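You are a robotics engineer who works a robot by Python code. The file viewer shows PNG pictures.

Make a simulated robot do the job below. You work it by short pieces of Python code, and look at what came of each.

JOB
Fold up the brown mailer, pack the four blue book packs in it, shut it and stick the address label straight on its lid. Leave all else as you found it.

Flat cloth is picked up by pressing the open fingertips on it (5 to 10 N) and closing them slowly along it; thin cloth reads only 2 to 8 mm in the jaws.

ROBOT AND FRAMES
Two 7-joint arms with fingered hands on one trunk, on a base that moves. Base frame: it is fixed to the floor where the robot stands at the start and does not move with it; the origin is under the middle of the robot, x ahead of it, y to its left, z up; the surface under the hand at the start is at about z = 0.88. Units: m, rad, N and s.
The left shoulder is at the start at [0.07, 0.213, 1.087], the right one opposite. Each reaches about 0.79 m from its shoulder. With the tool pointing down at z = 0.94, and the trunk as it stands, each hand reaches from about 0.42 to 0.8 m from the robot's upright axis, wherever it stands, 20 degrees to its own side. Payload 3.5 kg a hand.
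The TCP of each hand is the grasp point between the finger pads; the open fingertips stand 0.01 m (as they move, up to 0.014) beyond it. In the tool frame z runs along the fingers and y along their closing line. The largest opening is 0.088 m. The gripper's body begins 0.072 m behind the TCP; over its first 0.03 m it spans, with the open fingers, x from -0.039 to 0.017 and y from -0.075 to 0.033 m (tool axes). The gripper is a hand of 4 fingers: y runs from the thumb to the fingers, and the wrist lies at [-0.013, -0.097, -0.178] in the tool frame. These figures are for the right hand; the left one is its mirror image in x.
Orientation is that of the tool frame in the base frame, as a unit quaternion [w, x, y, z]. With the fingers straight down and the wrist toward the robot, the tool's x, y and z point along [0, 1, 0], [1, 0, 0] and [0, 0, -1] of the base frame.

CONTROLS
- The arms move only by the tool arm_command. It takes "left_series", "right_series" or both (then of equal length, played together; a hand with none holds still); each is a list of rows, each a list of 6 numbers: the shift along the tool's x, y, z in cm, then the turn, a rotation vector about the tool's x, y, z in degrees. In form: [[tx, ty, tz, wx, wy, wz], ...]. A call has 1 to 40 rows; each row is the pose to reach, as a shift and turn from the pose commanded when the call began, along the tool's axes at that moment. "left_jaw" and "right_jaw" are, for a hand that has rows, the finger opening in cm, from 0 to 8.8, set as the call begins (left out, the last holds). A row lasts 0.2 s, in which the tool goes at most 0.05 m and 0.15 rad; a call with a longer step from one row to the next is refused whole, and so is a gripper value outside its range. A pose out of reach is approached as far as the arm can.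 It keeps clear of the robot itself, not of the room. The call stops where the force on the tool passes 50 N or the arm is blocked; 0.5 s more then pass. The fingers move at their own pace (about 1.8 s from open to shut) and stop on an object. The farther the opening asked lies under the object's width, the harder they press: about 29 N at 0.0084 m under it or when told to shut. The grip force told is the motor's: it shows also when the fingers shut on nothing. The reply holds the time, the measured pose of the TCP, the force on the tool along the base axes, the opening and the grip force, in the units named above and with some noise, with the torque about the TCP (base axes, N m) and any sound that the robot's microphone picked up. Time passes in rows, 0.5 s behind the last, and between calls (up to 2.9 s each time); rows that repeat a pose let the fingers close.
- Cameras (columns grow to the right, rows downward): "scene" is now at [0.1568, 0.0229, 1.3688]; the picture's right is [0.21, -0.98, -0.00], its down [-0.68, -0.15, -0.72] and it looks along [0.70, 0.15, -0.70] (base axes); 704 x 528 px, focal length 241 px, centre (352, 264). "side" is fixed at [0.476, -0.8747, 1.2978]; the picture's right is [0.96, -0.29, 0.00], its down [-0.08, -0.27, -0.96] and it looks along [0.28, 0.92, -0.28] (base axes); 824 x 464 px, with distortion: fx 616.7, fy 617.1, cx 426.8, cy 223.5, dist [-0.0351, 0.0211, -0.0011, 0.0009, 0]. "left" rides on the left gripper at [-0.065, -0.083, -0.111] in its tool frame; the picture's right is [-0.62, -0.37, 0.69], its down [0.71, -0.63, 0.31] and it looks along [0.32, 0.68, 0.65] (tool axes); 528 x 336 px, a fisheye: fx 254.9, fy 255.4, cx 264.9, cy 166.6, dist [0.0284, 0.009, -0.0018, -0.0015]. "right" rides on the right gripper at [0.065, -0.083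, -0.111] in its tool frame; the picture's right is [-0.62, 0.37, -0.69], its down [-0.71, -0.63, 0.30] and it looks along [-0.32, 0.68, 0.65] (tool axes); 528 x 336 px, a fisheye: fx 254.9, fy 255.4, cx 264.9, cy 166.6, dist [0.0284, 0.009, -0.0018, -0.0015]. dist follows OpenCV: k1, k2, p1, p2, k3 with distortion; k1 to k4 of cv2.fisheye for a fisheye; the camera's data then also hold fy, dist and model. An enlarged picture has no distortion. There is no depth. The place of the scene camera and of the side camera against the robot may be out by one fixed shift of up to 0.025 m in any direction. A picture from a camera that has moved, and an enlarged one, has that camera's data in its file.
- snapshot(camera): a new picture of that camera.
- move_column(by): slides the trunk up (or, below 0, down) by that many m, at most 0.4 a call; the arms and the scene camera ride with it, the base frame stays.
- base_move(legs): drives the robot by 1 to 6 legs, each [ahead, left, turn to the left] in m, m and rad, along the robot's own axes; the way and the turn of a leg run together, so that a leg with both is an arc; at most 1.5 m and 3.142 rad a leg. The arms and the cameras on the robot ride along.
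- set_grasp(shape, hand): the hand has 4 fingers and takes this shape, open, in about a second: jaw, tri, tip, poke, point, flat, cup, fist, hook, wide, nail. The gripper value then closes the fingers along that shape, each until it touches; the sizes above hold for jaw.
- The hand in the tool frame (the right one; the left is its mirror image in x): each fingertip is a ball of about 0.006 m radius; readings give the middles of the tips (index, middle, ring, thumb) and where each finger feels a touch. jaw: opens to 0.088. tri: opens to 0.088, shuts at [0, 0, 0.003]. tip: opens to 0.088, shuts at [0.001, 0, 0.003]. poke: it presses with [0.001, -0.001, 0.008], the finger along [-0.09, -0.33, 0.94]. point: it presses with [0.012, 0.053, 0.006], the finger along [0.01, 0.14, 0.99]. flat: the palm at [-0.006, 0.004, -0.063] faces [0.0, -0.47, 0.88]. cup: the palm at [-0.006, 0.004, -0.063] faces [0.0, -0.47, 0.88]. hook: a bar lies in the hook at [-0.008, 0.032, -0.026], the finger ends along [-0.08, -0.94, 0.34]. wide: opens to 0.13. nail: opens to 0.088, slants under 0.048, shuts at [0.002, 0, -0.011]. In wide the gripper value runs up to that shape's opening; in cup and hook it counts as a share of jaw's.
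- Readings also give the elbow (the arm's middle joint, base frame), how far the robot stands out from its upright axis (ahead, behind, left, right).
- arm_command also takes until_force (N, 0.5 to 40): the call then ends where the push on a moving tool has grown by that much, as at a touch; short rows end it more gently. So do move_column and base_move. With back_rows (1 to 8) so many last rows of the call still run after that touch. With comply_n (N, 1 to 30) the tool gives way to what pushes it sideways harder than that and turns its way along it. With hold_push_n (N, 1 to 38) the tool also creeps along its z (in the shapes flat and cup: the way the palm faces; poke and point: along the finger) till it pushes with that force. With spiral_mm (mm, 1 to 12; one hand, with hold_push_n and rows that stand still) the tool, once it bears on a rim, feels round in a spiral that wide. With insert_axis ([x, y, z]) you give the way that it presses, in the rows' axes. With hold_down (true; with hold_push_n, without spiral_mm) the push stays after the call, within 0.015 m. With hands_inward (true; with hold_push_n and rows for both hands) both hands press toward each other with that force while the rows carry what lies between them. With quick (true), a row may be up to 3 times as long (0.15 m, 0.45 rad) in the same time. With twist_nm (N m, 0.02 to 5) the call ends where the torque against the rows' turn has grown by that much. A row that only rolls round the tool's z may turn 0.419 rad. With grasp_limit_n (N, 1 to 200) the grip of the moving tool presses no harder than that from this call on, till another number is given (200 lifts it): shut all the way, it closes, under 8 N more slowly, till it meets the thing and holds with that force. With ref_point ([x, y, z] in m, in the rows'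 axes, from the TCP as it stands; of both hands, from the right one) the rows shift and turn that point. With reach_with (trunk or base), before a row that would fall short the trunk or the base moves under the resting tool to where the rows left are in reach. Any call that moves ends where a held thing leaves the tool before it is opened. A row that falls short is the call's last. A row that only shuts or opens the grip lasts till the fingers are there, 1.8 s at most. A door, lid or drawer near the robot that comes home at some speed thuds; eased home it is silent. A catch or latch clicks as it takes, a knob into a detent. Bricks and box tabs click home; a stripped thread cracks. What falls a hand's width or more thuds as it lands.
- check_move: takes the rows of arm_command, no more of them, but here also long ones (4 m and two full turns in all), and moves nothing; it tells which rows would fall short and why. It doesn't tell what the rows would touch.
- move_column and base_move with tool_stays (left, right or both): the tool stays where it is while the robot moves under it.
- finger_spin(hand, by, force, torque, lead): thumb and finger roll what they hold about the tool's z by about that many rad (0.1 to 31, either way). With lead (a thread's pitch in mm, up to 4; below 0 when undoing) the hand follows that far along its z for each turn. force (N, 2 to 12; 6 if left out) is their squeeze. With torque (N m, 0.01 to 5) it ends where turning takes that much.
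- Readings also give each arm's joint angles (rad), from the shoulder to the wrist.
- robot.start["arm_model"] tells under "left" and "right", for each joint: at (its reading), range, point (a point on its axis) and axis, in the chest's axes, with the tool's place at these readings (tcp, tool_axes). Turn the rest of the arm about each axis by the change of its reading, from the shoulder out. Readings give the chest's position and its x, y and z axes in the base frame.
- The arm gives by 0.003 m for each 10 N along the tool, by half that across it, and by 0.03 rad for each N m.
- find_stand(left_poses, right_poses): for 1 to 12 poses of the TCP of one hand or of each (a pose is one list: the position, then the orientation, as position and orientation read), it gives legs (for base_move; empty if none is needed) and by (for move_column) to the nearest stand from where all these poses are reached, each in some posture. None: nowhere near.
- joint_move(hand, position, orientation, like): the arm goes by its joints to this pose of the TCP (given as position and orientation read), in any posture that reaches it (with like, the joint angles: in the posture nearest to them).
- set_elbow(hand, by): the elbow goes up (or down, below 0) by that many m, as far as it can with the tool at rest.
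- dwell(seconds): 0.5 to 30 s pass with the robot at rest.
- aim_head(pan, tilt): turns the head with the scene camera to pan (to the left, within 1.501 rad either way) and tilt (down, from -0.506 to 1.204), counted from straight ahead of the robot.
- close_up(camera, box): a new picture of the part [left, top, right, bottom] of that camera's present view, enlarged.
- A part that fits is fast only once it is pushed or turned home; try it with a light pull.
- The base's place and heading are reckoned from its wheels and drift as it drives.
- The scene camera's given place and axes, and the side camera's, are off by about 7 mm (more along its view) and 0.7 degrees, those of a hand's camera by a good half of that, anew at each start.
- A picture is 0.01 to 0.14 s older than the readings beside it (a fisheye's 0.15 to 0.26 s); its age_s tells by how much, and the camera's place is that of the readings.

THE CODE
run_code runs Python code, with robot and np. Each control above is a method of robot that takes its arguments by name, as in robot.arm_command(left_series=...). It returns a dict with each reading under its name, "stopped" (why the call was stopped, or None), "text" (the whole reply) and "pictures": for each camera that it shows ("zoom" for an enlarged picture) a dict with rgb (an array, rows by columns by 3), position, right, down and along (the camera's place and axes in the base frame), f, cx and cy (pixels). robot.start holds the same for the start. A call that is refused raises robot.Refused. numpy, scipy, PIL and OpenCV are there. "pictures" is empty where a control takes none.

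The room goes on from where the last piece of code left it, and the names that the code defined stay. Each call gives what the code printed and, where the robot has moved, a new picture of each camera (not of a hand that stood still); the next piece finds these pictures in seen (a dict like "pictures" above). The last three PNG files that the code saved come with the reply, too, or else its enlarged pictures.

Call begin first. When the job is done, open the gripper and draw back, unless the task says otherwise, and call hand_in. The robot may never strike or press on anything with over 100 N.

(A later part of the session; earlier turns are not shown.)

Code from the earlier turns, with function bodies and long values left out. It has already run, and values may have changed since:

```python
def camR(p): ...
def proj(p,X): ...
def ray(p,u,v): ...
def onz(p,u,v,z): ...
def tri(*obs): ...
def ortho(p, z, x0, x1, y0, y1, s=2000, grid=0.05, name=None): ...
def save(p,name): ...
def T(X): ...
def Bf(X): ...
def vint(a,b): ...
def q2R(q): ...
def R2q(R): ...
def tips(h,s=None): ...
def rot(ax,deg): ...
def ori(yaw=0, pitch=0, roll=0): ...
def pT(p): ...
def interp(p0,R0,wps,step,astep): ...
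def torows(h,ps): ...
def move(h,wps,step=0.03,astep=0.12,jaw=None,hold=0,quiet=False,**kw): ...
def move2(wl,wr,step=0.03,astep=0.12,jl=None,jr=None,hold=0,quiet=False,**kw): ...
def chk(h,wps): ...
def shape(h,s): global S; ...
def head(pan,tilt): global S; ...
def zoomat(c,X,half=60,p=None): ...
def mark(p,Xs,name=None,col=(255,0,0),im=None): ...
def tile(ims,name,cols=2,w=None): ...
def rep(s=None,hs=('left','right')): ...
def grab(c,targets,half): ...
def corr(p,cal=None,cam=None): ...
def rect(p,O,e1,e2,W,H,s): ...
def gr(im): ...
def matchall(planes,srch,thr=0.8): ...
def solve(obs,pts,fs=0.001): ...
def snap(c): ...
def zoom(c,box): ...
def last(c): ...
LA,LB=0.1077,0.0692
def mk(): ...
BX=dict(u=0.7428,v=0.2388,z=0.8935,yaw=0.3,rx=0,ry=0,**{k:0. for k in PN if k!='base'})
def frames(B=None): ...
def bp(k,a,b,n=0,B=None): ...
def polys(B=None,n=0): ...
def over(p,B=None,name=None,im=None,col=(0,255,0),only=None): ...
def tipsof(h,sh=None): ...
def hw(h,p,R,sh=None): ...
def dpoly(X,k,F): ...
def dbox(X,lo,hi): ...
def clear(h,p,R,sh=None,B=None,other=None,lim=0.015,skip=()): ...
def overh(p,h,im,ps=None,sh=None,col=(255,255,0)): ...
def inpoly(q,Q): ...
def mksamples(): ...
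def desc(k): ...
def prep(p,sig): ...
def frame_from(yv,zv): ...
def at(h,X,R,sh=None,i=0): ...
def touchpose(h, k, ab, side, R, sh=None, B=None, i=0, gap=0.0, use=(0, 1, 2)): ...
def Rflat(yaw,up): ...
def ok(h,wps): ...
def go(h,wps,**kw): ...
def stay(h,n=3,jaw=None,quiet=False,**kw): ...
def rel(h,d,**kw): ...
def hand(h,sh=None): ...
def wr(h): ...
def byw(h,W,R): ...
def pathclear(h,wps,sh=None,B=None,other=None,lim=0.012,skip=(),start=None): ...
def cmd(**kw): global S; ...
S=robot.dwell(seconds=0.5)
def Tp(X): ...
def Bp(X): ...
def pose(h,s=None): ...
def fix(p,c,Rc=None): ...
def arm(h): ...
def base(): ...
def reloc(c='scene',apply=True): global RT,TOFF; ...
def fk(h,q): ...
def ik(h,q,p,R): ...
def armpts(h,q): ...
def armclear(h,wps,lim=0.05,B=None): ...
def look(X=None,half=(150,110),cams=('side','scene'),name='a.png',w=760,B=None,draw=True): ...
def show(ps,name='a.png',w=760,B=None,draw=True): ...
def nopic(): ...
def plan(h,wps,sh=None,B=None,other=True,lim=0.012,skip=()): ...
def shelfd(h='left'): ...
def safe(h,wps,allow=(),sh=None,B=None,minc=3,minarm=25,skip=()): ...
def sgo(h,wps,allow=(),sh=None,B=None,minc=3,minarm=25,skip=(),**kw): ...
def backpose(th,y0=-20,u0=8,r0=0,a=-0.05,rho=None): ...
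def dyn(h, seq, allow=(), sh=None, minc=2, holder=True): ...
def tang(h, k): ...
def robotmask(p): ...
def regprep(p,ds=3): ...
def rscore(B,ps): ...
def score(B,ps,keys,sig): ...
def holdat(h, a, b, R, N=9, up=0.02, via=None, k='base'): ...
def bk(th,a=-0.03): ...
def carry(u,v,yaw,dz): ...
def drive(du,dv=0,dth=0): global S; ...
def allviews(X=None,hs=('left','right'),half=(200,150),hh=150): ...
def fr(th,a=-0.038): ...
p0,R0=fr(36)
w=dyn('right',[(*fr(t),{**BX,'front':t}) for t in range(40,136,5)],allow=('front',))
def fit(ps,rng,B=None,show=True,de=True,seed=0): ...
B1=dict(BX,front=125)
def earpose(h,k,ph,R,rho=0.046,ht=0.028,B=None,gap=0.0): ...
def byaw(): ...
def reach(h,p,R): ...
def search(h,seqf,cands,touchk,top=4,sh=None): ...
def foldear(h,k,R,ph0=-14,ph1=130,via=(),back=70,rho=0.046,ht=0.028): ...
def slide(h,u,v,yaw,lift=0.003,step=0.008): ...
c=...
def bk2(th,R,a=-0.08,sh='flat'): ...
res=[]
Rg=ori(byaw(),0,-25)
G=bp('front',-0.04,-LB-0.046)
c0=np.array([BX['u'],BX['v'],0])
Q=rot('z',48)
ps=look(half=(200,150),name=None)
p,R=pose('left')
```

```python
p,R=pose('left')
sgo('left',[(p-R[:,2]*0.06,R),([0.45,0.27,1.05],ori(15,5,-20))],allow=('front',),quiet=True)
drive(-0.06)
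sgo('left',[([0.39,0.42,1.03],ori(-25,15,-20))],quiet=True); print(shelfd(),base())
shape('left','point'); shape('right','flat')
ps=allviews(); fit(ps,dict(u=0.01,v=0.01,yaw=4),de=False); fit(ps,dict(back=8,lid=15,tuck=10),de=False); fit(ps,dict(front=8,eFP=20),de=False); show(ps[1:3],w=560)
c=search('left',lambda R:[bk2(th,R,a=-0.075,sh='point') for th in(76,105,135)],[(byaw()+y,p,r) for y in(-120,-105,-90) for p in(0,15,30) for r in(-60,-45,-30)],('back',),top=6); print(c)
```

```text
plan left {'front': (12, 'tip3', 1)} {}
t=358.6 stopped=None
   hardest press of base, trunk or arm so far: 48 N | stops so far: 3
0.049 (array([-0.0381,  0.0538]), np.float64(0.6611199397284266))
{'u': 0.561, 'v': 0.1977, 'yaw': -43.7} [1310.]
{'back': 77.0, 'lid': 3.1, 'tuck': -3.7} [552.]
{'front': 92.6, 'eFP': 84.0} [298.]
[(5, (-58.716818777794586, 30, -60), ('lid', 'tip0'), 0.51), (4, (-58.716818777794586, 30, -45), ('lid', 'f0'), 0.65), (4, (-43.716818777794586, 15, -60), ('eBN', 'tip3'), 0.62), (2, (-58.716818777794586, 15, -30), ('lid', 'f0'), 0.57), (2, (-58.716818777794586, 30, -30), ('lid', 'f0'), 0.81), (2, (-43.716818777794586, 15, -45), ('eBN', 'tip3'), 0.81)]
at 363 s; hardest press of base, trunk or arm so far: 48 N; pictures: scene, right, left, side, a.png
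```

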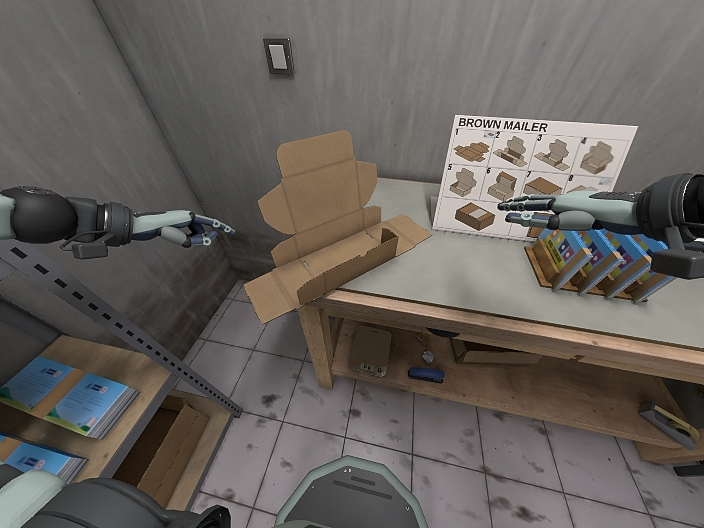

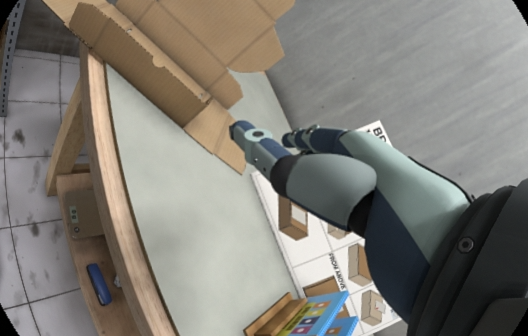

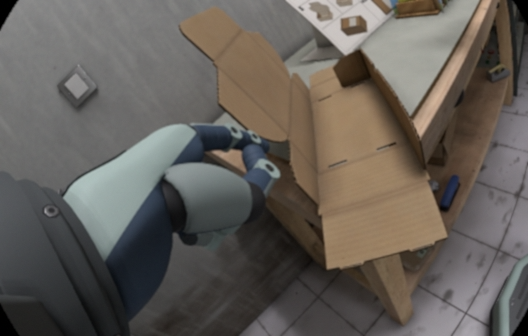

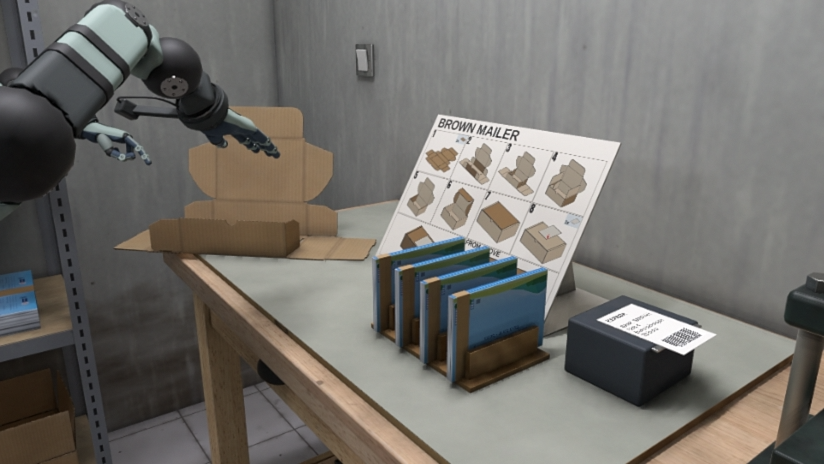

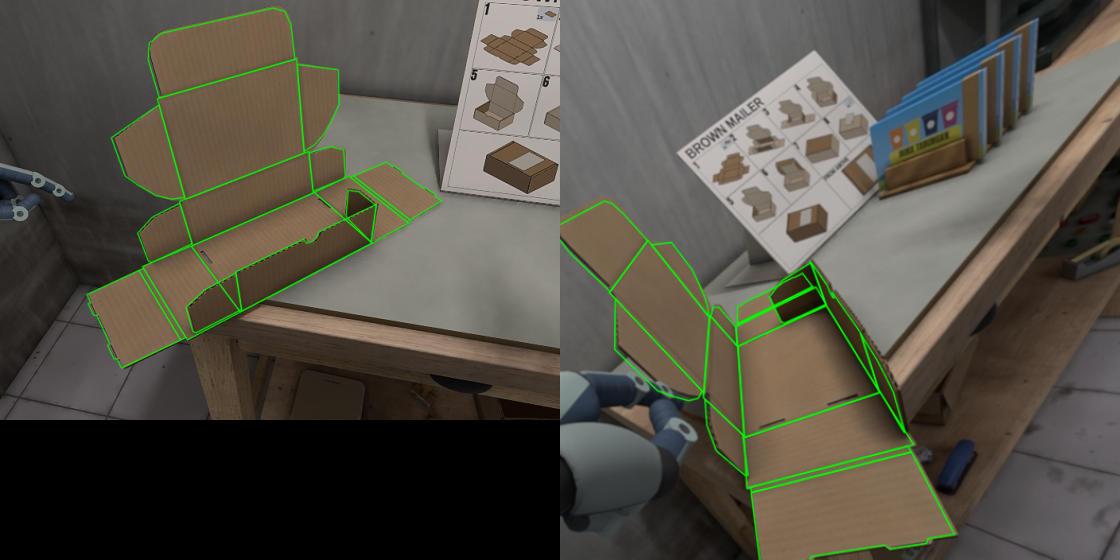

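```python
Rs=Rflat(byaw()+8,-24); ps_=touchpose('right','front',(-0.064,-LB-0.0105),-1,Rs,None,None,i=1,gap=0.0005); bdir=frames()['base'][0][:,1]
sgo('right',[([0.38,-0.02,1.0],Rflat(byaw(),-30)),(ps_-bdir*0.03+[0,0,0.012],Rs),(ps_,Rs)],minc=-1,step=0.02)
Rb=ori(-60,28,-50)
bq=lambda t:(touchpose('left','back',(-0.072,LB+0.054),-1,Rb,None,{**BX,'back':t},i=0,use=(0,)),Rb,{**BX,'back':t})
p0=bq(65)[0]; ad=frames()['base'][0][:,0]
sgo('left',[(p0-ad*0.10+bdir*0.02+[0,0,0.04],Rb),(p0+bdir*0.01,Rb),(p0,Rb)],step=0.02); print(shelfd())
w=dyn('left',[bq(t) for t in range(78,139,5)],allow=('back',))
for seg in(w[:6],w[6:9]):
    move('left',seg,step=0.01,hold=3); print(tang('left','back'),shelfd()); rep(hs=('right',))
ps=allviews(); B1=dict(BX,back=115); fit(ps,dict(u=0.01,v=0.01,yaw=5,back=12,lid=10),B=B1,de=False); show(ps[:2],B=B1,w=640)
```

```text
CHECK right right hand would fall short: row 1 (row 1: joint 4 at its end (1 is at the shoulder); short by 0.007 m and 0.017 rad; another posture of the arm reaches the last pose; with reach_with the robot looks for a place from which the rows are in reach)
right fingertips at the last pose, as now bent (base frame): [[0.343, 0.334, 0.906], [0.363, 0.337, 0.905], [0.379, 0.325, 0.901], [0.306, 0.303, 0.901]]
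 plan right {'mat': (2, 'tip2', 40), 'front': (0, 'tip1', 40), 'base': (5, 'tip1', 40)} {}
Traceback (most recent call last):
  File "code67", line 3, in <module>
    sgo('right',[([0.38,-0.02,1.0],Rflat(byaw(),-30)),(ps_-bdir*0.03+[0,0,0.012],Rs),(ps_,Rs)],minc=-1,step=0.02)
    ~~~^^^^^^^^^^^^^^^^^^^^^^^^^^^^^^^^^^^^^^^^^^^^^^^^^^^^^^^^^^^^^^^^^^^^^^^^^^^^^^^^^^^^^^^^^^^^^^^^^^^^^^^^^^
  File "code31", line 13, in sgo
    def sgo(h,wps,allow=(),sh=None,B=None,minc=3,minarm=25,skip=(),**kw): return move(h,safe(h,wps,allow,sh,B,minc,minarm,skip),**kw)
                                                                                        ~~~~^^^^^^^^^^^^^^^^^^^^^^^^^^^^^^^^^^^
  File "code31", line 11, in safe
    if not g or bad or bada: raise RuntimeError('unsafe %s %s %s'%(g,bad,bada))
                             ^^^^^^^^^^^^^^^^^^^^^^^^^^^^^^^^^^^^^^^^^^^^^^^^^^
RuntimeError: unsafe False {} {}
at 363 s; hardest press of base, trunk or arm so far: 48 N; pictures: scene, side
```

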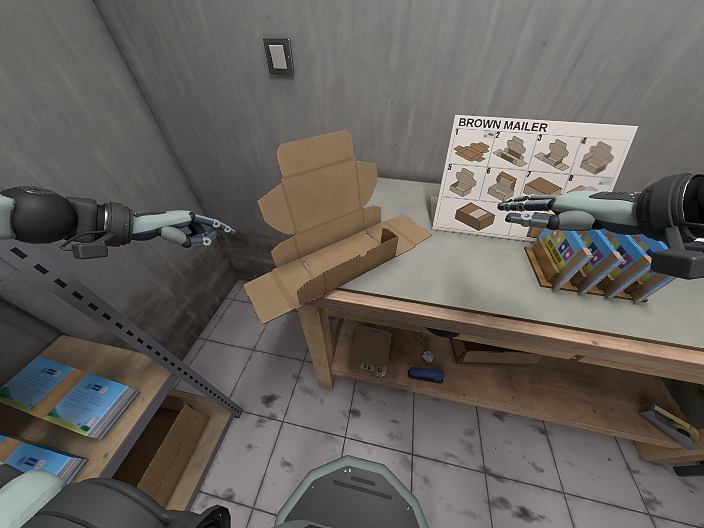

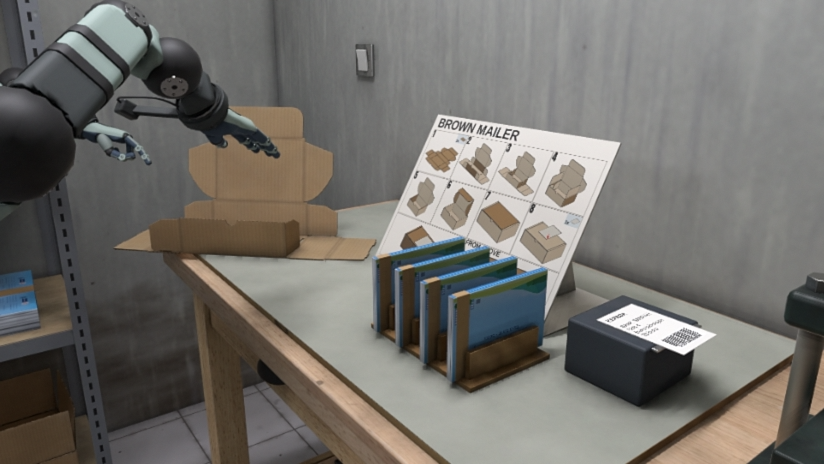

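```python
ps_=ps_+[0,0,0.002]
sgo('right',[([0.42,0.03,0.97],Rflat(byaw()+5,-28)),(ps_-bdir*0.03+[0,0,0.012],Rs),(ps_,Rs)],minc=-1,step=0.02)
Rb=ori(-60,28,-50)
bq=lambda t:(touchpose('left','back',(-0.072,LB+0.054),-1,Rb,None,{**BX,'back':t},i=0,use=(0,)),Rb,{**BX,'back':t})
p0=bq(65)[0]; ad=frames()['base'][0][:,0]
sgo('left',[(p0-ad*0.10+bdir*0.02+[0,0,0.04],Rb),(p0+bdir*0.01,Rb),(p0,Rb)],step=0.02); print(shelfd())
w=dyn('left',[bq(t) for t in range(78,139,5)],allow=('back',))
for seg in(w[:6],w[6:9]):
    move('left',seg,step=0.01,hold=3); print(tang('left','back'),shelfd()); rep(hs=('right',))
ps=allviews(); B1=dict(BX,back=115); fit(ps,dict(u=0.01,v=0.01,yaw=5,back=12,lid=10),B=B1,de=False); show(ps[:2],B=B1,w=640)
```

```text
plan right {'mat': (4, 'tip2', 39), 'front': (0, 'tip1', 39), 'base': (7, 'tip1', 39)} {}
t=368.0 stopped=None
R p=[0.4196 0.1448 0.8468] y=[0.46 0.64 0.61] z=[ 0.36  0.5  -0.79] F=[-1.1 -0.2  0.1] w=0.0001 g=0.0
   hardest press of base, trunk or arm so far: 48 N | stops so far: 3
CHECK left left hand would fall short: row 1, 2 (row 1: the arm would meet the robot's body; short by 0.024 m and 0.122 rad; another posture of the arm reaches the last pose; with reach_with the robot looks for a place from which the rows are in reach)
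left fingertips at the last pose, as now bent (base frame): [[0.427, 0.5, 0.941], [0.385, 0.566, 0.935], [0.389, 0.576, 0.927], [0.403, 0.525, 0.948]]
 plan left {'back': (10, 'tip0', 24)} {'shelf': 38}
Traceback (most recent call last):
  File "code68", line 7, in <module>
    sgo('left',[(p0-ad*0.10+bdir*0.02+[0,0,0.04],Rb),(p0+bdir*0.01,Rb),(p0,Rb)],step=0.02); print(shelfd())
    ~~~^^^^^^^^^^^^^^^^^^^^^^^^^^^^^^^^^^^^^^^^^^^^^^^^^^^^^^^^^^^^^^^^^^^^^^^^^^^^^^^^^^^
  File "code31", line 13, in sgo
    def sgo(h,wps,allow=(),sh=None,B=None,minc=3,minarm=25,skip=(),**kw): return move(h,safe(h,wps,allow,sh,B,minc,minarm,skip),**kw)
                                                                                        ~~~~^^^^^^^^^^^^^^^^^^^^^^^^^^^^^^^^^^^
  File "code31", line 11, in safe
    if not g or bad or bada: raise RuntimeError('unsafe %s %s %s'%(g,bad,bada))
                             ^^^^^^^^^^^^^^^^^^^^^^^^^^^^^^^^^^^^^^^^^^^^^^^^^^
RuntimeError: unsafe False {} {}
at 368 s; hardest press of base, trunk or arm so far: 48 N; pictures: scene, right, side
```

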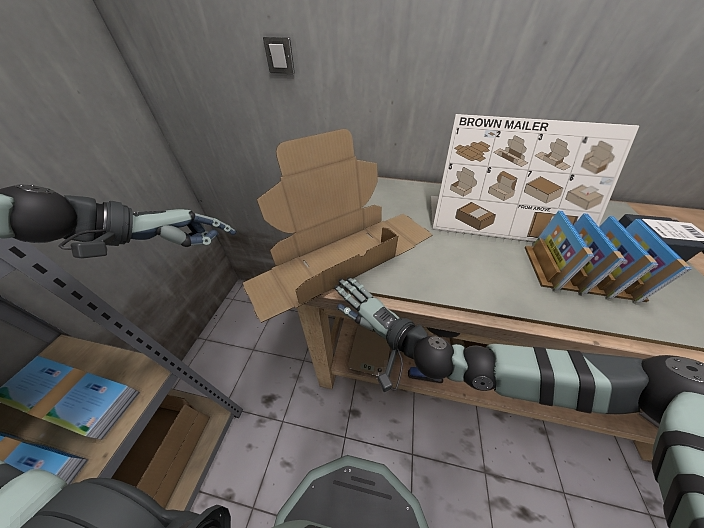

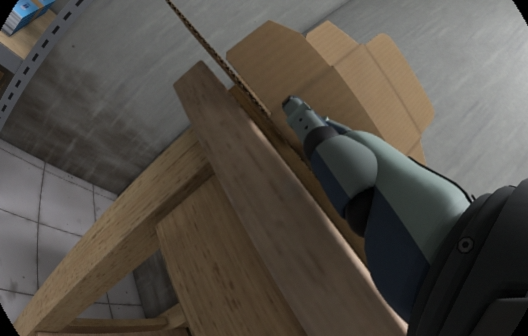

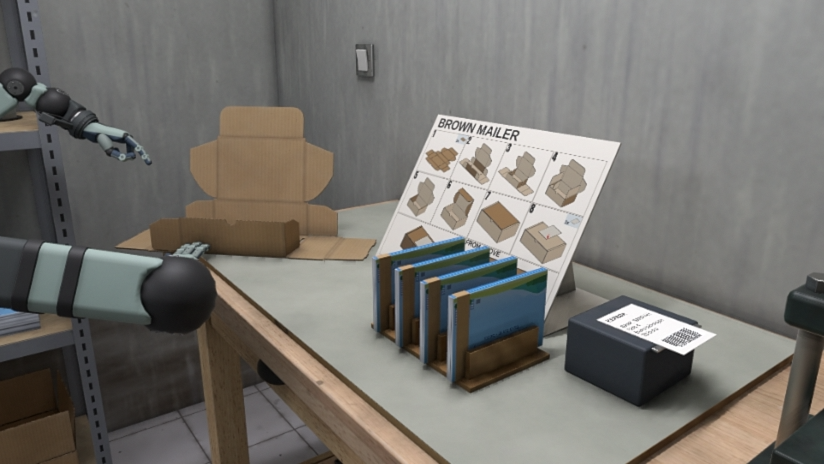

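```python
def bqf(R,a=-0.078): return lambda t:(touchpose('left','back',(a,LB+0.054),-1,R,None,{**BX,'back':t},i=0,use=(0,)),R,{**BX,'back':t})
for c in [(-45,15,-50),(-45,10,-60),(-55,20,-35),(-40,5,-50),(-50,15,-45),(-60,30,-30),(-35,0,-60)]:
    R=ori(*c); f=bqf(R); p0=f(68)[0]; w=[(p0-ad*0.05+bdir*0.01+[0,0,0.03],R),(p0,R)]+[f(t)[:2] for t in(90,115,138)]
    cl=[x for t in(78,105,135) for x in clear('left',*f(t)[:2],None,f(t)[2],lim=0.006) if x[2]!='tip0']
    print(c,chk('left',w)[:75].replace('\n',' '),armclear('left',w,B={**BX,'u':3})[0],cl)
nopic()
```

```text
(-45, 15, -50) every row is in reach left fingertips at the last pose, as now bent (base f {} [(6, 'back', 'f0'), (6, 'eBN', 'tip3')]
(-45, 10, -60) left hand would fall short: row 1 (row 1: the arm would meet the robot's bo {} []
(-55, 20, -35) every row is in reach left fingertips at the last pose, as now bent (base f {} [(4, 'back', 'f0'), (6, 'lid', 'f0')]
(-40, 5, -50) left hand would fall short: row 1 (row 1: the arm would meet the robot's bo {} [(6, 'back', 'f0')]
(-50, 15, -45) left hand would fall short: row 1 (row 1: the arm would meet the robot's bo {} [(5, 'back', 'f0')]
(-60, 30, -30) every row is in reach left fingertips at the last pose, as now bent (base f {'shelf': 50} [(3, 'back', 'f0'), (6, 'lid', 'f0')]
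(-35, 0, -60) left hand would fall short: row 1 (row 1: the arm would meet the robot's bo {} []
at 368 s; hardest press of base, trunk or arm so far: 48 N; pictures: scene, side, n.png
```

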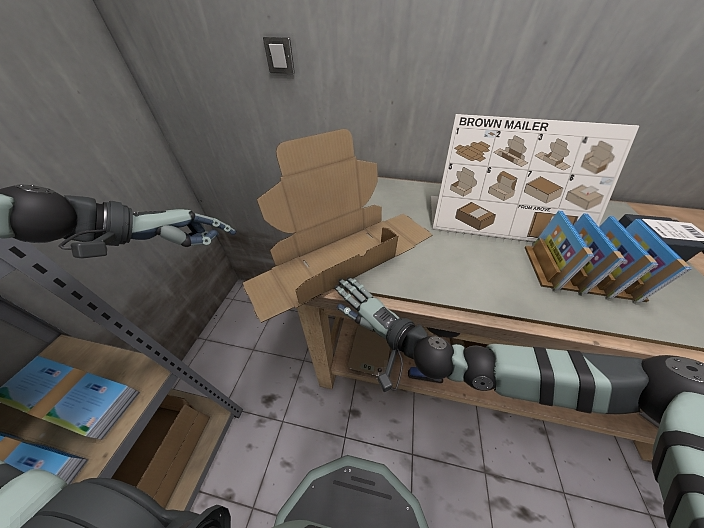

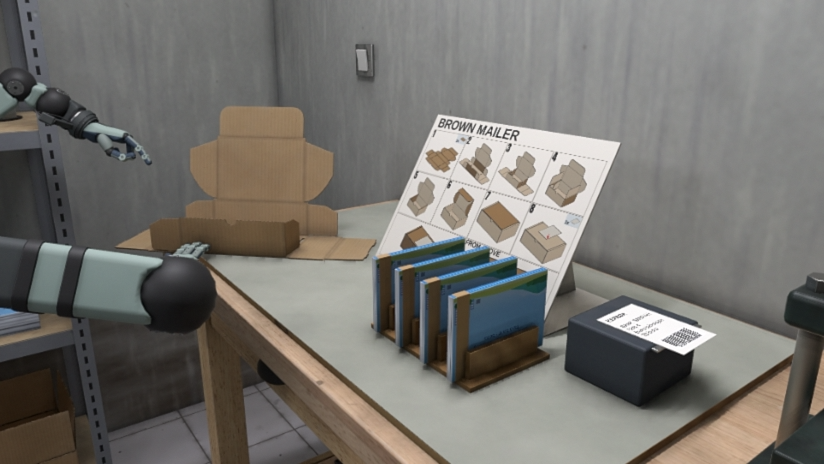

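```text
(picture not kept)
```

```python
Rb=ori(-54,20,-37); bq=bqf(Rb,a=-0.075); p0=bq(66)[0]
sgo('left',[(p0-ad*0.05+bdir*0.015+[0,0,0.03],Rb),(p0,Rb)],step=0.02); print(shelfd())
w=dyn('left',[bq(t) for t in range(78,139,5)],allow=('back',))
for seg in(w[:5],w[5:9]):
    move('left',seg,step=0.01,hold=3); print(tang('left','back'),shelfd()); rep(hs=('right',))
ps=allviews(); B1=dict(BX,back=115); fit(ps,dict(u=0.01,v=0.01,yaw=5,back=12,lid=10),B=B1,de=False); show(ps[:2],B=B1,w=640)
```

```text
plan left {'wN': (3, 'f0', 9), 'back': (10, 'tip0', 22)} {}
t=371.2 stopped=None
L p=[0.549  0.3596 0.9188] y=[ 0.72 -0.64  0.27] z=[-0.26 -0.61 -0.75] F=[-0.2 -0.2 -0.3] w=0.0000 g=0.1
   hardest press of base, trunk or arm so far: 48 N | stops so far: 3
0.135
 dyn {'eBN': (6, 'tip3', 0), 'lid': (6, 'f0', 0), 'wN': (8, 'tip3', 0)} holder {'front': (-1, 'tip1', 0)} arm {}
t=373.4 stopped=None
L p=[0.5251 0.3371 0.9285] y=[ 0.72 -0.64  0.27] z=[-0.25 -0.61 -0.75] F=[0.9 1.6 0.5] w=0.0000 g=0.0 mF=[ 0.64  0.44 -0.11] touch=[[0.555, 0.292, 0.949], None, None, None]
   hardest press of base, trunk or arm so far: 48 N | stops so far: 3
[97.2] 0.121
t=373.4 stopped=None
R p=[0.4198 0.1442 0.8473] y=[0.46 0.64 0.62] z=[ 0.36  0.5  -0.79] F=[-0.7 -1.3  0.6] w=0.0001 g=0.0 mF=[-0.71 -0.76 -0.01] touch=[None, [0.469, 0.19, 0.918], None, None]
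   hardest press of base, trunk or arm so far: 48 N | stops so far: 3
t=375.3 stopped=None
L p=[0.5117 0.3234 0.9217] y=[ 0.72 -0.64  0.28] z=[-0.26 -0.62 -0.74] F=[0.9 1.8 1.6] w=0.0000 g=0.1 mF=[1.46 1.52 1.17] touch=[[0.54, 0.279, 0.944], None, None, None]
   hardest press of base, trunk or arm so far: 48 N | stops so far: 3
[117.8] 0.112
t=375.3 stopped=None
R p=[0.4202 0.1447 0.8452] y=[0.46 0.64 0.62] z=[ 0.36  0.5  -0.79] F=[-0.9 -1.  -0.9] w=0.0001 g=0.1 mF=[-0.9  -1.19 -0.04] touch=[None, [0.467, 0.19, 0.914], None, None]
   hardest press of base, trunk or arm so far: 48 N | stops so far: 3
{'u': 0.5613, 'v': 0.1987, 'yaw': -43.5, 'back': 114.6, 'lid': -0.2} [952.]
at 375 s; hardest press of base, trunk or arm so far: 48 N; pictures: scene, left, side, a.png
```

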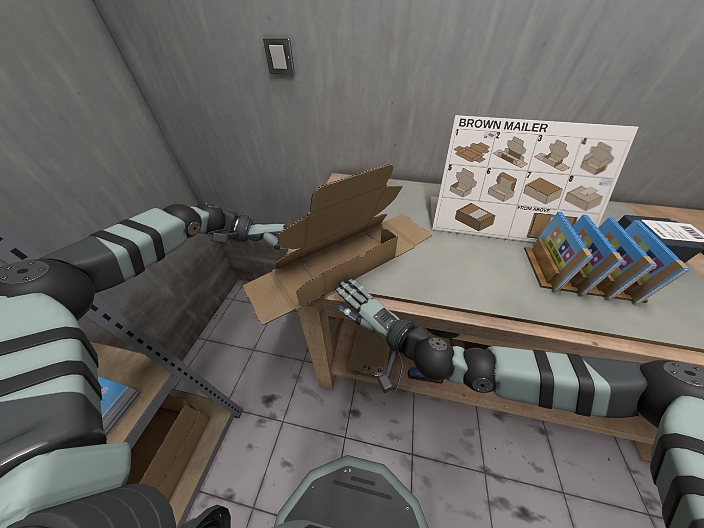

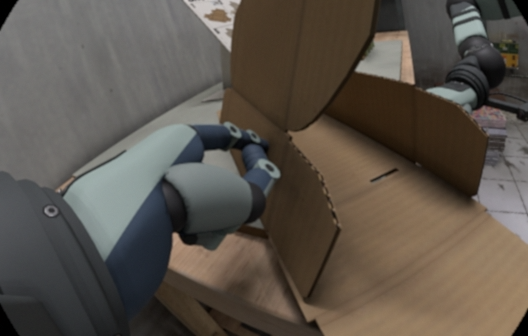

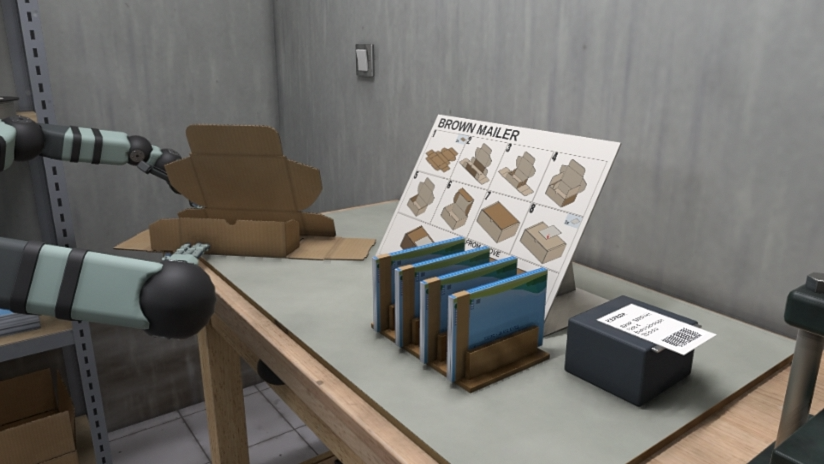

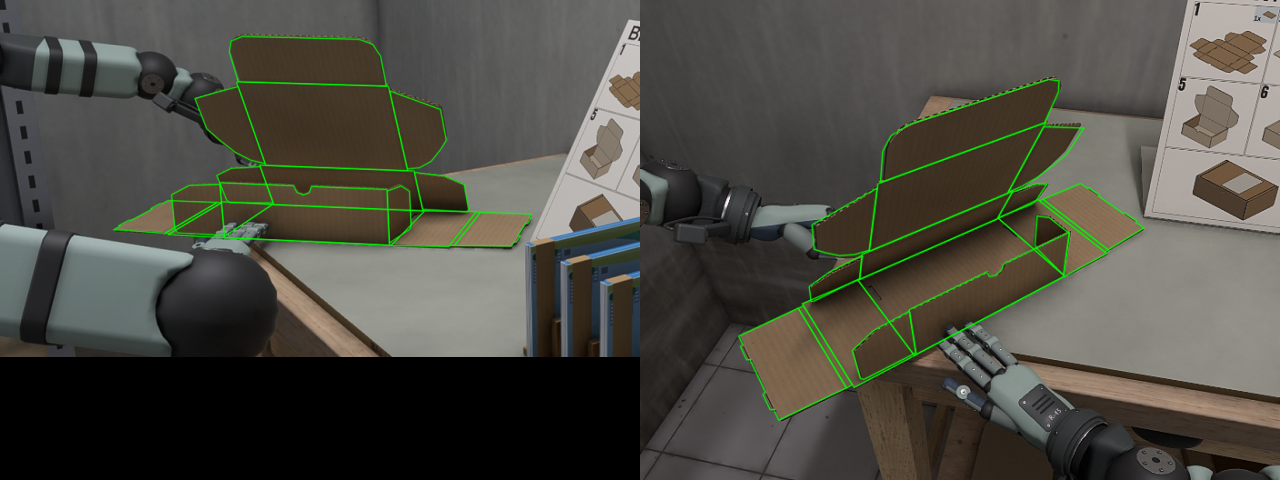

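```python
move('left',[bq(t)[:2] for t in(123,128,131)],step=0.01,hold=5); print(tang('left','back'))
ps=allviews(); B1=dict(BX,back=128,lid=3); fit(ps,dict(back=12,lid=10),B=B1,de=False)
move('left',[bq(t)[:2] for t in range(125,69,-5)],step=0.01,quiet=True)
p,R=pose('left'); BX.update(back=90); sgo('left',[(p-ad*0.06+bdir*0.012+[0,0,0.015],R),(p-ad*0.12+[0,0,0.03],R)],quiet=True)
for i in range(3):
    ps=allviews(); print(S['t'],end=' '); fit(ps,dict(back=10,lid=10,tuck=8),de=False)
    if i<2: S=robot.dwell(seconds=15)
show([ps[1],ps[2]],w=560)
```

```text
t=377.4 stopped=None
L p=[0.5053 0.3177 0.9195] y=[ 0.72 -0.64  0.27] z=[-0.25 -0.6  -0.76] F=[2.7 1.8 2.2] w=0.0807 g=0.0 mF=[1.88 2.04 1.28] touch=[[0.533, 0.274, 0.939], None, None, None]
   hardest press of base, trunk or arm so far: 48 N | stops so far: 3
[127.3]
{'back': 129.5, 'lid': -6.7} [350.]
 plan left {} {'shelf': 43}
382.0 {'back': 91.7, 'lid': 0.5, 'tuck': -7.4} [492.]
397.0 {'back': 92.8, 'lid': -1.5, 'tuck': -7.5} [493.]
412.0 {'back': 91.5, 'lid': 0.6, 'tuck': -8.6} [494.]
at 412 s; hardest press of base, trunk or arm so far: 48 N; pictures: scene, left, side, a.png
```

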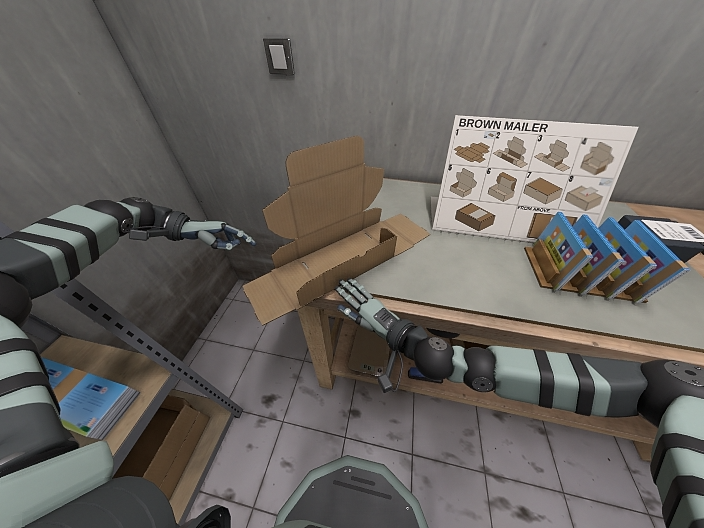

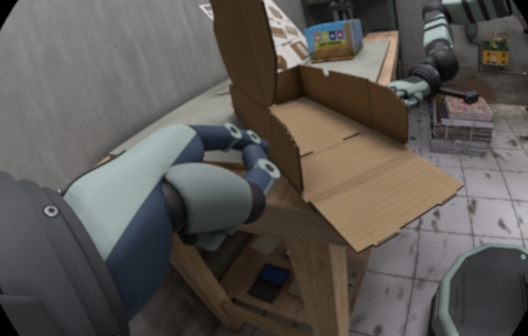

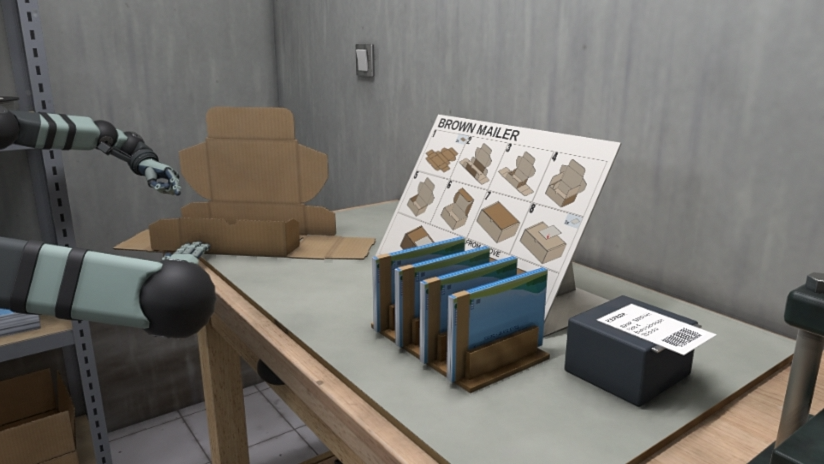

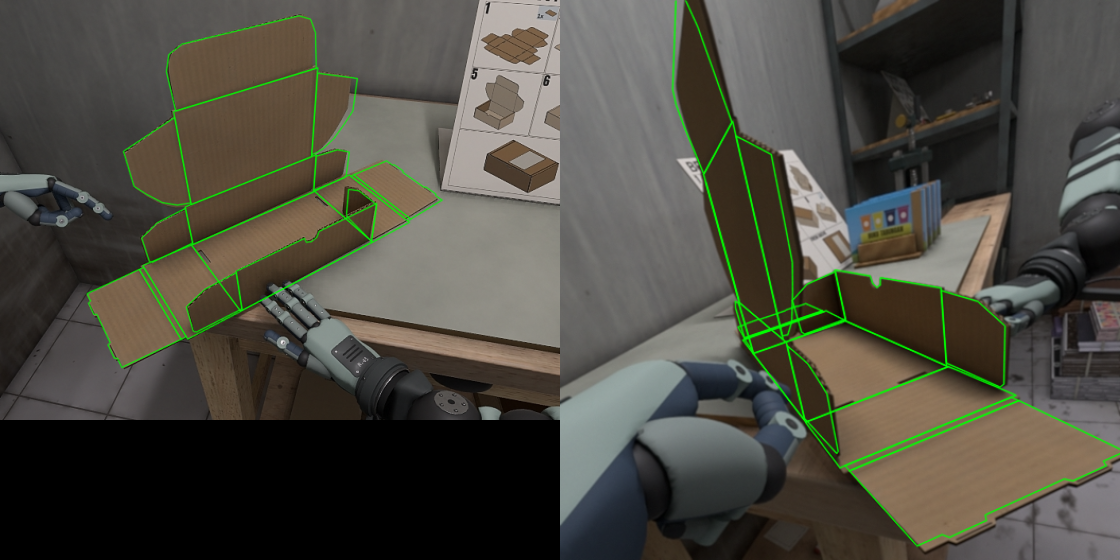

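```python
BX.update(back=91.5,lid=1.5,tuck=-5)
p,R=pose('right'); sgo('right',[(p-bdir*0.04+[0,0,0.03],R),([0.46,0.04,1.03],ori(60,10))],minc=-2,quiet=True)
shape('right','jaw'); stay('right',8,jaw=0.006,quiet=True)
RhR=ori(byaw()+30,8)
holdat('right',0.04,-0.008,RhR,N=12,up=0,via=[([0.56,0.13,1.03],RhR)])
c=search('left',lambda R:[earpose('left','eBN',ph,R) for ph in(-12,0,45,90,130)],[(byaw()+y,p,r) for y in(-100,-80,-60,-30) for p in(0,15,30) for r in(-50,-30,-10)],('eBN',),top=5); print(c)
c=search('left',lambda R:[earpose('left','eFN',ph,R) for ph in(-12,0,45,90,130)],[(byaw()+y,p,r) for y in(-80,-60,-40) for p in(0,15,30) for r in(-15,0,15)],('eFN',),top=5); print(c)
nopic()
```

```text
plan right {'front': (6, 'tip1', 0)} {}
 plan right {'base': (5, 'tip3', 27), 'mat': (7, 'tip3', 27)} {}
t=424.9 stopped=None
R p=[0.5843 0.1734 0.9072] y=[0.23 0.96 0.14] z=[ 0.04  0.14 -0.99] F=[-1.2 -1.4 11. ] w=0.0060 g=0.1 mF=[-1.32 -2.33  9.74] touch=[None, None, None, [0.578, 0.164, 0.896]]
   right_still pressing with: 12 | hardest press of base, trunk or arm so far: 48 N | stops so far: 3
[(10, (-33.716818777794586, 30, -30), ('eBN', 'f0'), 0.65), (9, (-33.716818777794586, 30, -10), ('eBN', 'f0'), 0.55), (9, (-13.716818777794586, 15, -30), ('eBN', 'f0'), 0.05), (7, (-13.716818777794586, 15, -50), ('back', 'f0'), 0.58), (2, (-53.716818777794586, 30, -30), ('eBN', 'f0'), 0.92)]
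[]
at 425 s; hardest press of base, trunk or arm so far: 48 N; pictures: scene, right, side, n.png
```

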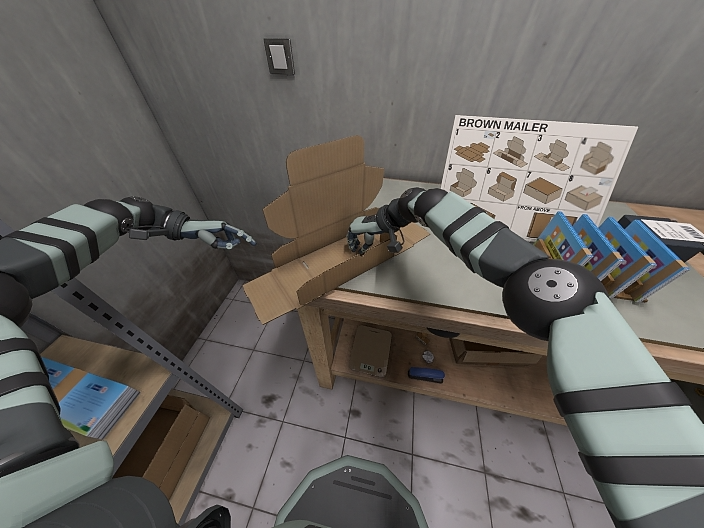

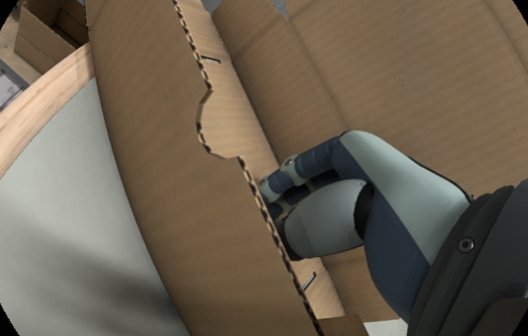

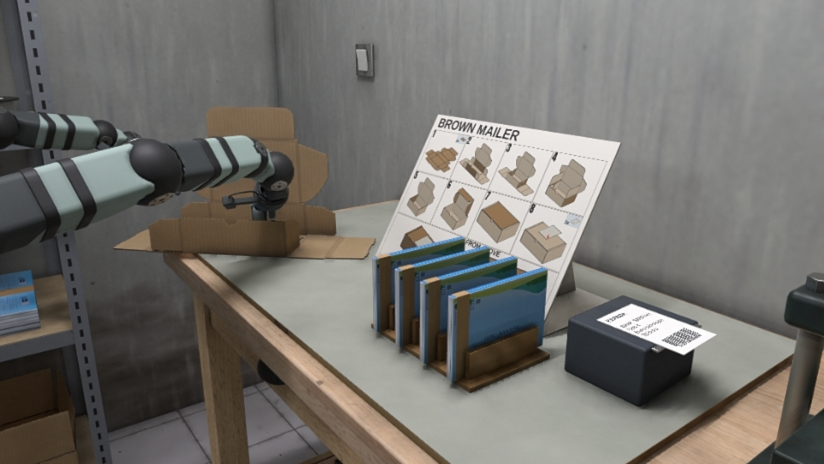

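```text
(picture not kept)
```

```python
def foldear(h,k,R,ph0=-14,ph1=132,via=(),rho=0.046,ht=0.028,out=0.03,up=0.03):
    p0,_,_=earpose(h,k,ph0,R,rho,ht); s=1 if k[2]=='P' else -1; ad=frames()['base'][0][:,0]*s
    sgo(h,list(via)+[(p0+ad*out+[0,0,up],R),(p0,R)],step=0.025,quiet=True)
    phs=list(np.linspace(ph0,ph1,int((ph1-ph0)/8)+1)[1:])
    w=dyn(h,[earpose(h,k,ph,R,rho,ht) if ph>BX[k] else (*earpose(h,k,ph,R,rho,ht)[:2],BX) for ph in phs],allow=(k,))
    n=len(w)
    for seg in(w[:n//2],w[n//2:]):
        move(h,seg,step=0.01,hold=3,quiet=True); print(tang(h,k),T(S[h+'_mean force']).round(1))
    move(h,[earpose(h,k,ph,R,rho,ht)[:2] for ph in np.arange(ph1-10,70,-8)],step=0.01,quiet=True)
    BX[k]=90.; p,_=pose(h)
    sgo(h,[(p+ad*0.015+[0,0,0.005],R),(p+ad*0.04+[0,0,0.06],R)],minc=-3,quiet=True)
foldear('left','eBN',ori(-34,28,-28),up=0.0)
ps=allviews(); fit(ps,dict(u=0.01,v=0.01,yaw=3),de=False); fit(ps,dict(eBN=20),de=False); fit(ps,dict(back=6,lid=8),de=False); show([ps[1],ps[2]],w=560)
c=search('left',lambda R:[earpose('left','eFN',ph,R) for ph in(-12,0,45,90,130)],[(y,p,r) for y in(-90,-70,-50,-30) for p in(0,15,30) for r in(0,20,40)],('eFN',),top=5); print(c)
```

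```text
plan left {'eBN': (10, 'tip3', 9)} {'shelf': 37}
 dyn {} holder {} arm {}
[59.1] [0.1 2.1 0.2]
[130.5] [-0.9  0.1  0.5]
 plan left {} {'shelf': 49}
{'u': 0.5622, 'v': 0.201, 'yaw': -42.6} [831.]
{'eBN': 91.7} [42.]
{'back': 87.0, 'lid': 1.1} [439.]
[(7, (-50, 30, 20), ('eBN', 'f2'), 0.11), (6, (-30, 0, 0), ('eFN', 'f0'), 0.08), (5, (-50, 30, 0), ('eFN', 'f0'), 0.22), (2, (-50, 15, 20), ('eFN', 'f1'), 0.04), (1, (-70, 15, 40), ('eFN', 'f1'), 0.12)]
at 436 s; hardest press of base, trunk or arm so far: 48 N; pictures: scene, left, side, a.png
```

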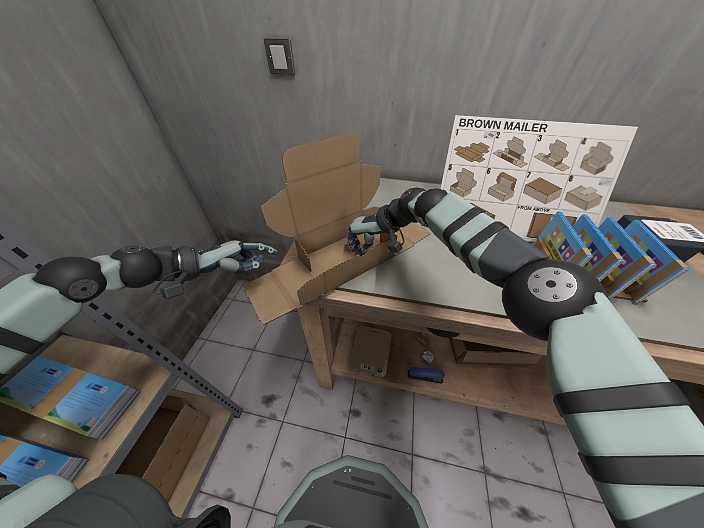

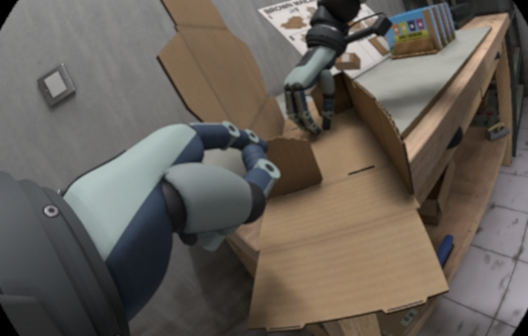

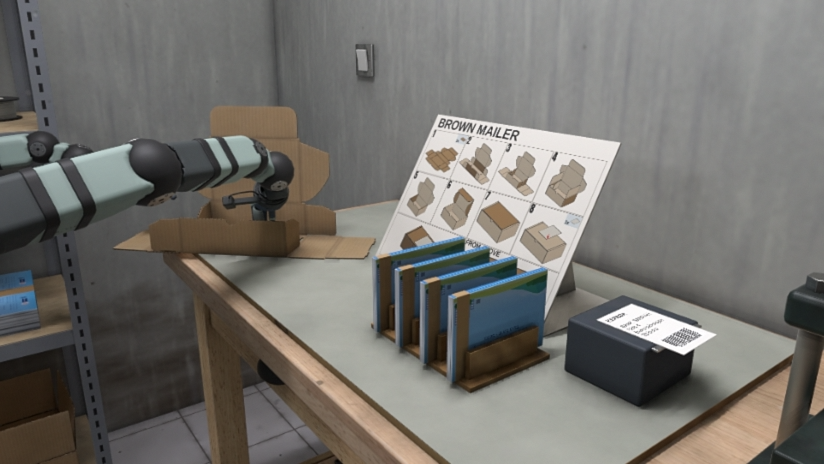

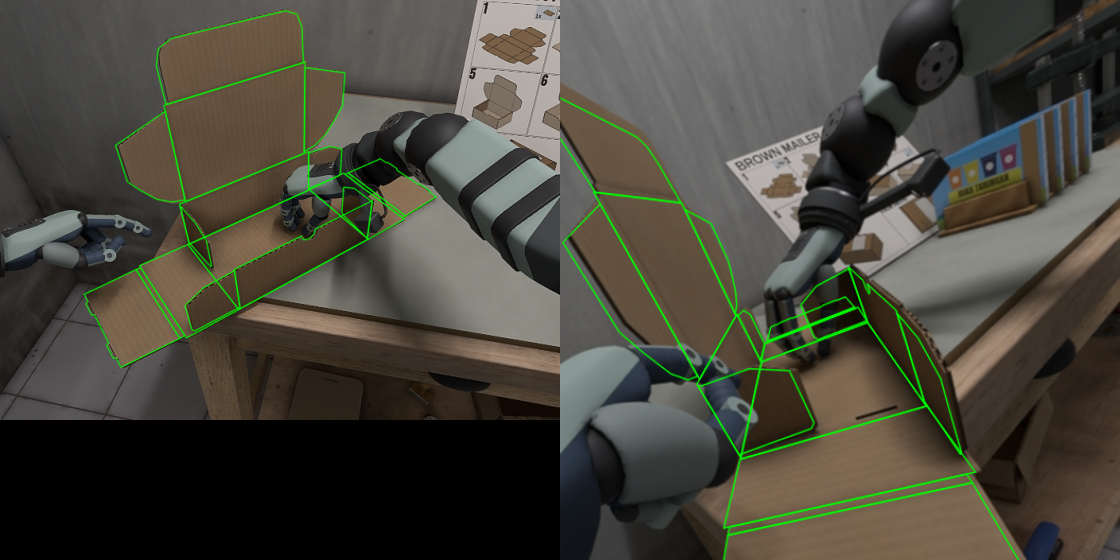

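```python
BX.update(u=0.5615,v=0.199,yaw=-43.2,front=90)
ad=frames()['base'][0][:,0]; bdir=frames()['base'][0][:,1]
for c in [(-50,30,0),(-50,30,15),(-40,30,5),(-45,40,5),(-55,40,10),(-35,5,0)]:
    R=ori(*c); seq=[earpose('left','eFN',ph,R) for ph in(-14,0,45,90,132)]; p0=seq[0][0]
    w=[(p0+[0,0.03,0.07],R),(p0-ad*0.02+[0,0,0.03],R)]+[x[:2] for x in seq]
    print(c,chk('left',w)[:95].replace('\n',' '),armclear('left',w,B={**BX,'u':3})[0],[x for p,_,B in seq for x in clear('left',p,R,None,B,lim=0.005) if x[2]!='tip0'])
nopic()
```

```text
(-50, 30, 0) every row is in reach left fingertips at the last pose, as now bent (base frame): [[0.367, 0.38 {'shelf': 49} [(-6, 'eFN', 'f0'), (-3, 'eFN', 'f0'), (2, 'eFN', 'f0'), (4, 'eFN', 'f0'), (4, 'eBN', 'f2'), (4, 'eFN', 'f0')]
(-50, 30, 15) every row is in reach left fingertips at the last pose, as now bent (base frame): [[0.367, 0.38 {'shelf': 49} [(0, 'eFN', 'f0'), (1, 'eFN', 'f0'), (4, 'eFN', 'f0'), (4, 'eFN', 'f0'), (2, 'eFN', 'f0')]
(-40, 30, 5) every row is in reach left fingertips at the last pose, as now bent (base frame): [[0.367, 0.38 {'shelf': 49} [(-2, 'eFN', 'f0'), (0, 'eFN', 'f0'), (3, 'eFN', 'f0'), (4, 'eFN', 'f0'), (2, 'eFN', 'f0')]
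(-45, 40, 5) every row is in reach left fingertips at the last pose, as now bent (base frame): [[0.367, 0.38 {'shelf': 49} [(-4, 'eFN', 'f0'), (0, 'eFN', 'f0'), (4, 'eFN', 'f0'), (4, 'eFN', 'f0')]
(-55, 40, 10) every row is in reach left fingertips at the last pose, as now bent (base frame): [[0.367, 0.38 {'shelf': 49} [(-5, 'eFN', 'f0'), (-1, 'eFN', 'f0'), (4, 'eFN', 'f0'), (3, 'eBN', 'f2'), (4, 'eFN', 'f0')]
(-35, 5, 0) every row is in reach left fingertips at the last pose, as now bent (base frame): [[0.368, 0.38 {'shelf': 48} [(-2, 'eFN', 'f0'), (-1, 'eFN', 'f0'), (-1, 'eFN', 'f0'), (0, 'eFN', 'f0'), (0, 'eFN', 'f0')]
at 436 s; hardest press of base, trunk or arm so far: 48 N; pictures: scene, side, n.png
```

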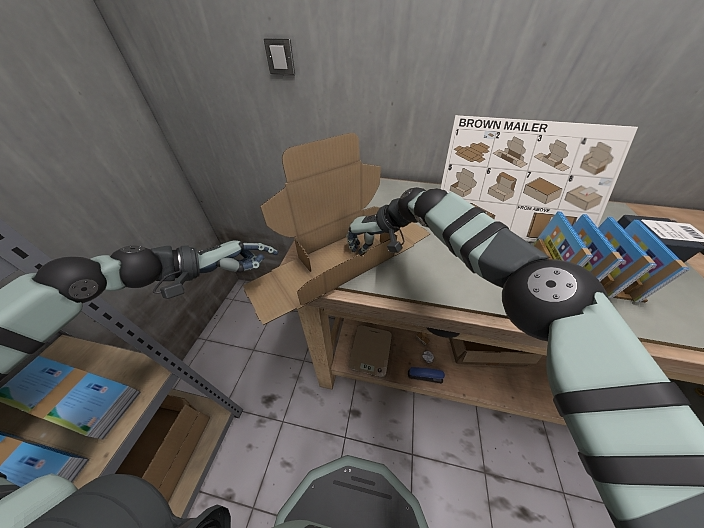

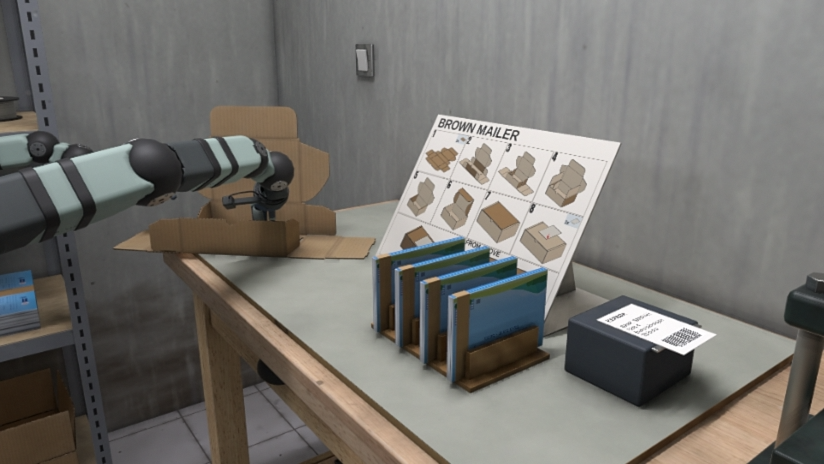

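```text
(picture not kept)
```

```python
R=ori(-45,30,15); p0=earpose('left','eFN',-18,R)[0]
foldear('left','eFN',R,ph0=-18,via=[(p0+[0.02,0.06,0.09],R)],out=0.02,up=0.06)
ps=allviews(); fit(ps,dict(u=0.01,v=0.01,yaw=3),de=False); fit(ps,dict(eFN=20,eBN=15,front=6),de=False); fit(ps,dict(back=6,lid=8),de=False); show([ps[1],ps[2]],w=640)
```

```text
CHECK left left hand would fall short: row 2 (row 2: joint 4 at its end (1 is at the shoulder); short by 0.004 m and 0.0 rad; another posture of the arm reaches the last pose; with reach_with the robot looks for a place from which the rows are in reach)
left fingertips at the last pose, as now bent (base frame): [[0.283, 0.352, 0.922], [0.221, 0.397, 0.938], [0.222, 0.409, 0.944], [0.25, 0.361, 0.926]]
 plan left {'eFN': (4, 'f1', 23)} {'shelf': 49}
Traceback (most recent call last):
  File "code75", line 3, in <module>
    foldear('left','eFN',R,ph0=-18,via=[(p0+[0.02,0.06,0.09],R)],out=0.02,up=0.06)
    ~~~~~~~^^^^^^^^^^^^^^^^^^^^^^^^^^^^^^^^^^^^^^^^^^^^^^^^^^^^^^^^^^^^^^^^^^^^^^^
  File "code73", line 4, in foldear
    sgo(h,list(via)+[(p0+ad*out+[0,0,up],R),(p0,R)],step=0.025,quiet=True)
    ~~~^^^^^^^^^^^^^^^^^^^^^^^^^^^^^^^^^^^^^^^^^^^^^^^^^^^^^^^^^^^^^^^^^^^
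  File "code31", line 13, in sgo
    def sgo(h,wps,allow=(),sh=None,B=None,minc=3,minarm=25,skip=(),**kw): return move(h,safe(h,wps,allow,sh,B,minc,minarm,skip),**kw)
                                                                                        ~~~~^^^^^^^^^^^^^^^^^^^^^^^^^^^^^^^^^^^
  File "code31", line 11, in safe
    if not g or bad or bada: raise RuntimeError('unsafe %s %s %s'%(g,bad,bada))
                             ^^^^^^^^^^^^^^^^^^^^^^^^^^^^^^^^^^^^^^^^^^^^^^^^^^
RuntimeError: unsafe False {} {}
at 436 s; hardest press of base, trunk or arm so far: 48 N; pictures: scene, side
```

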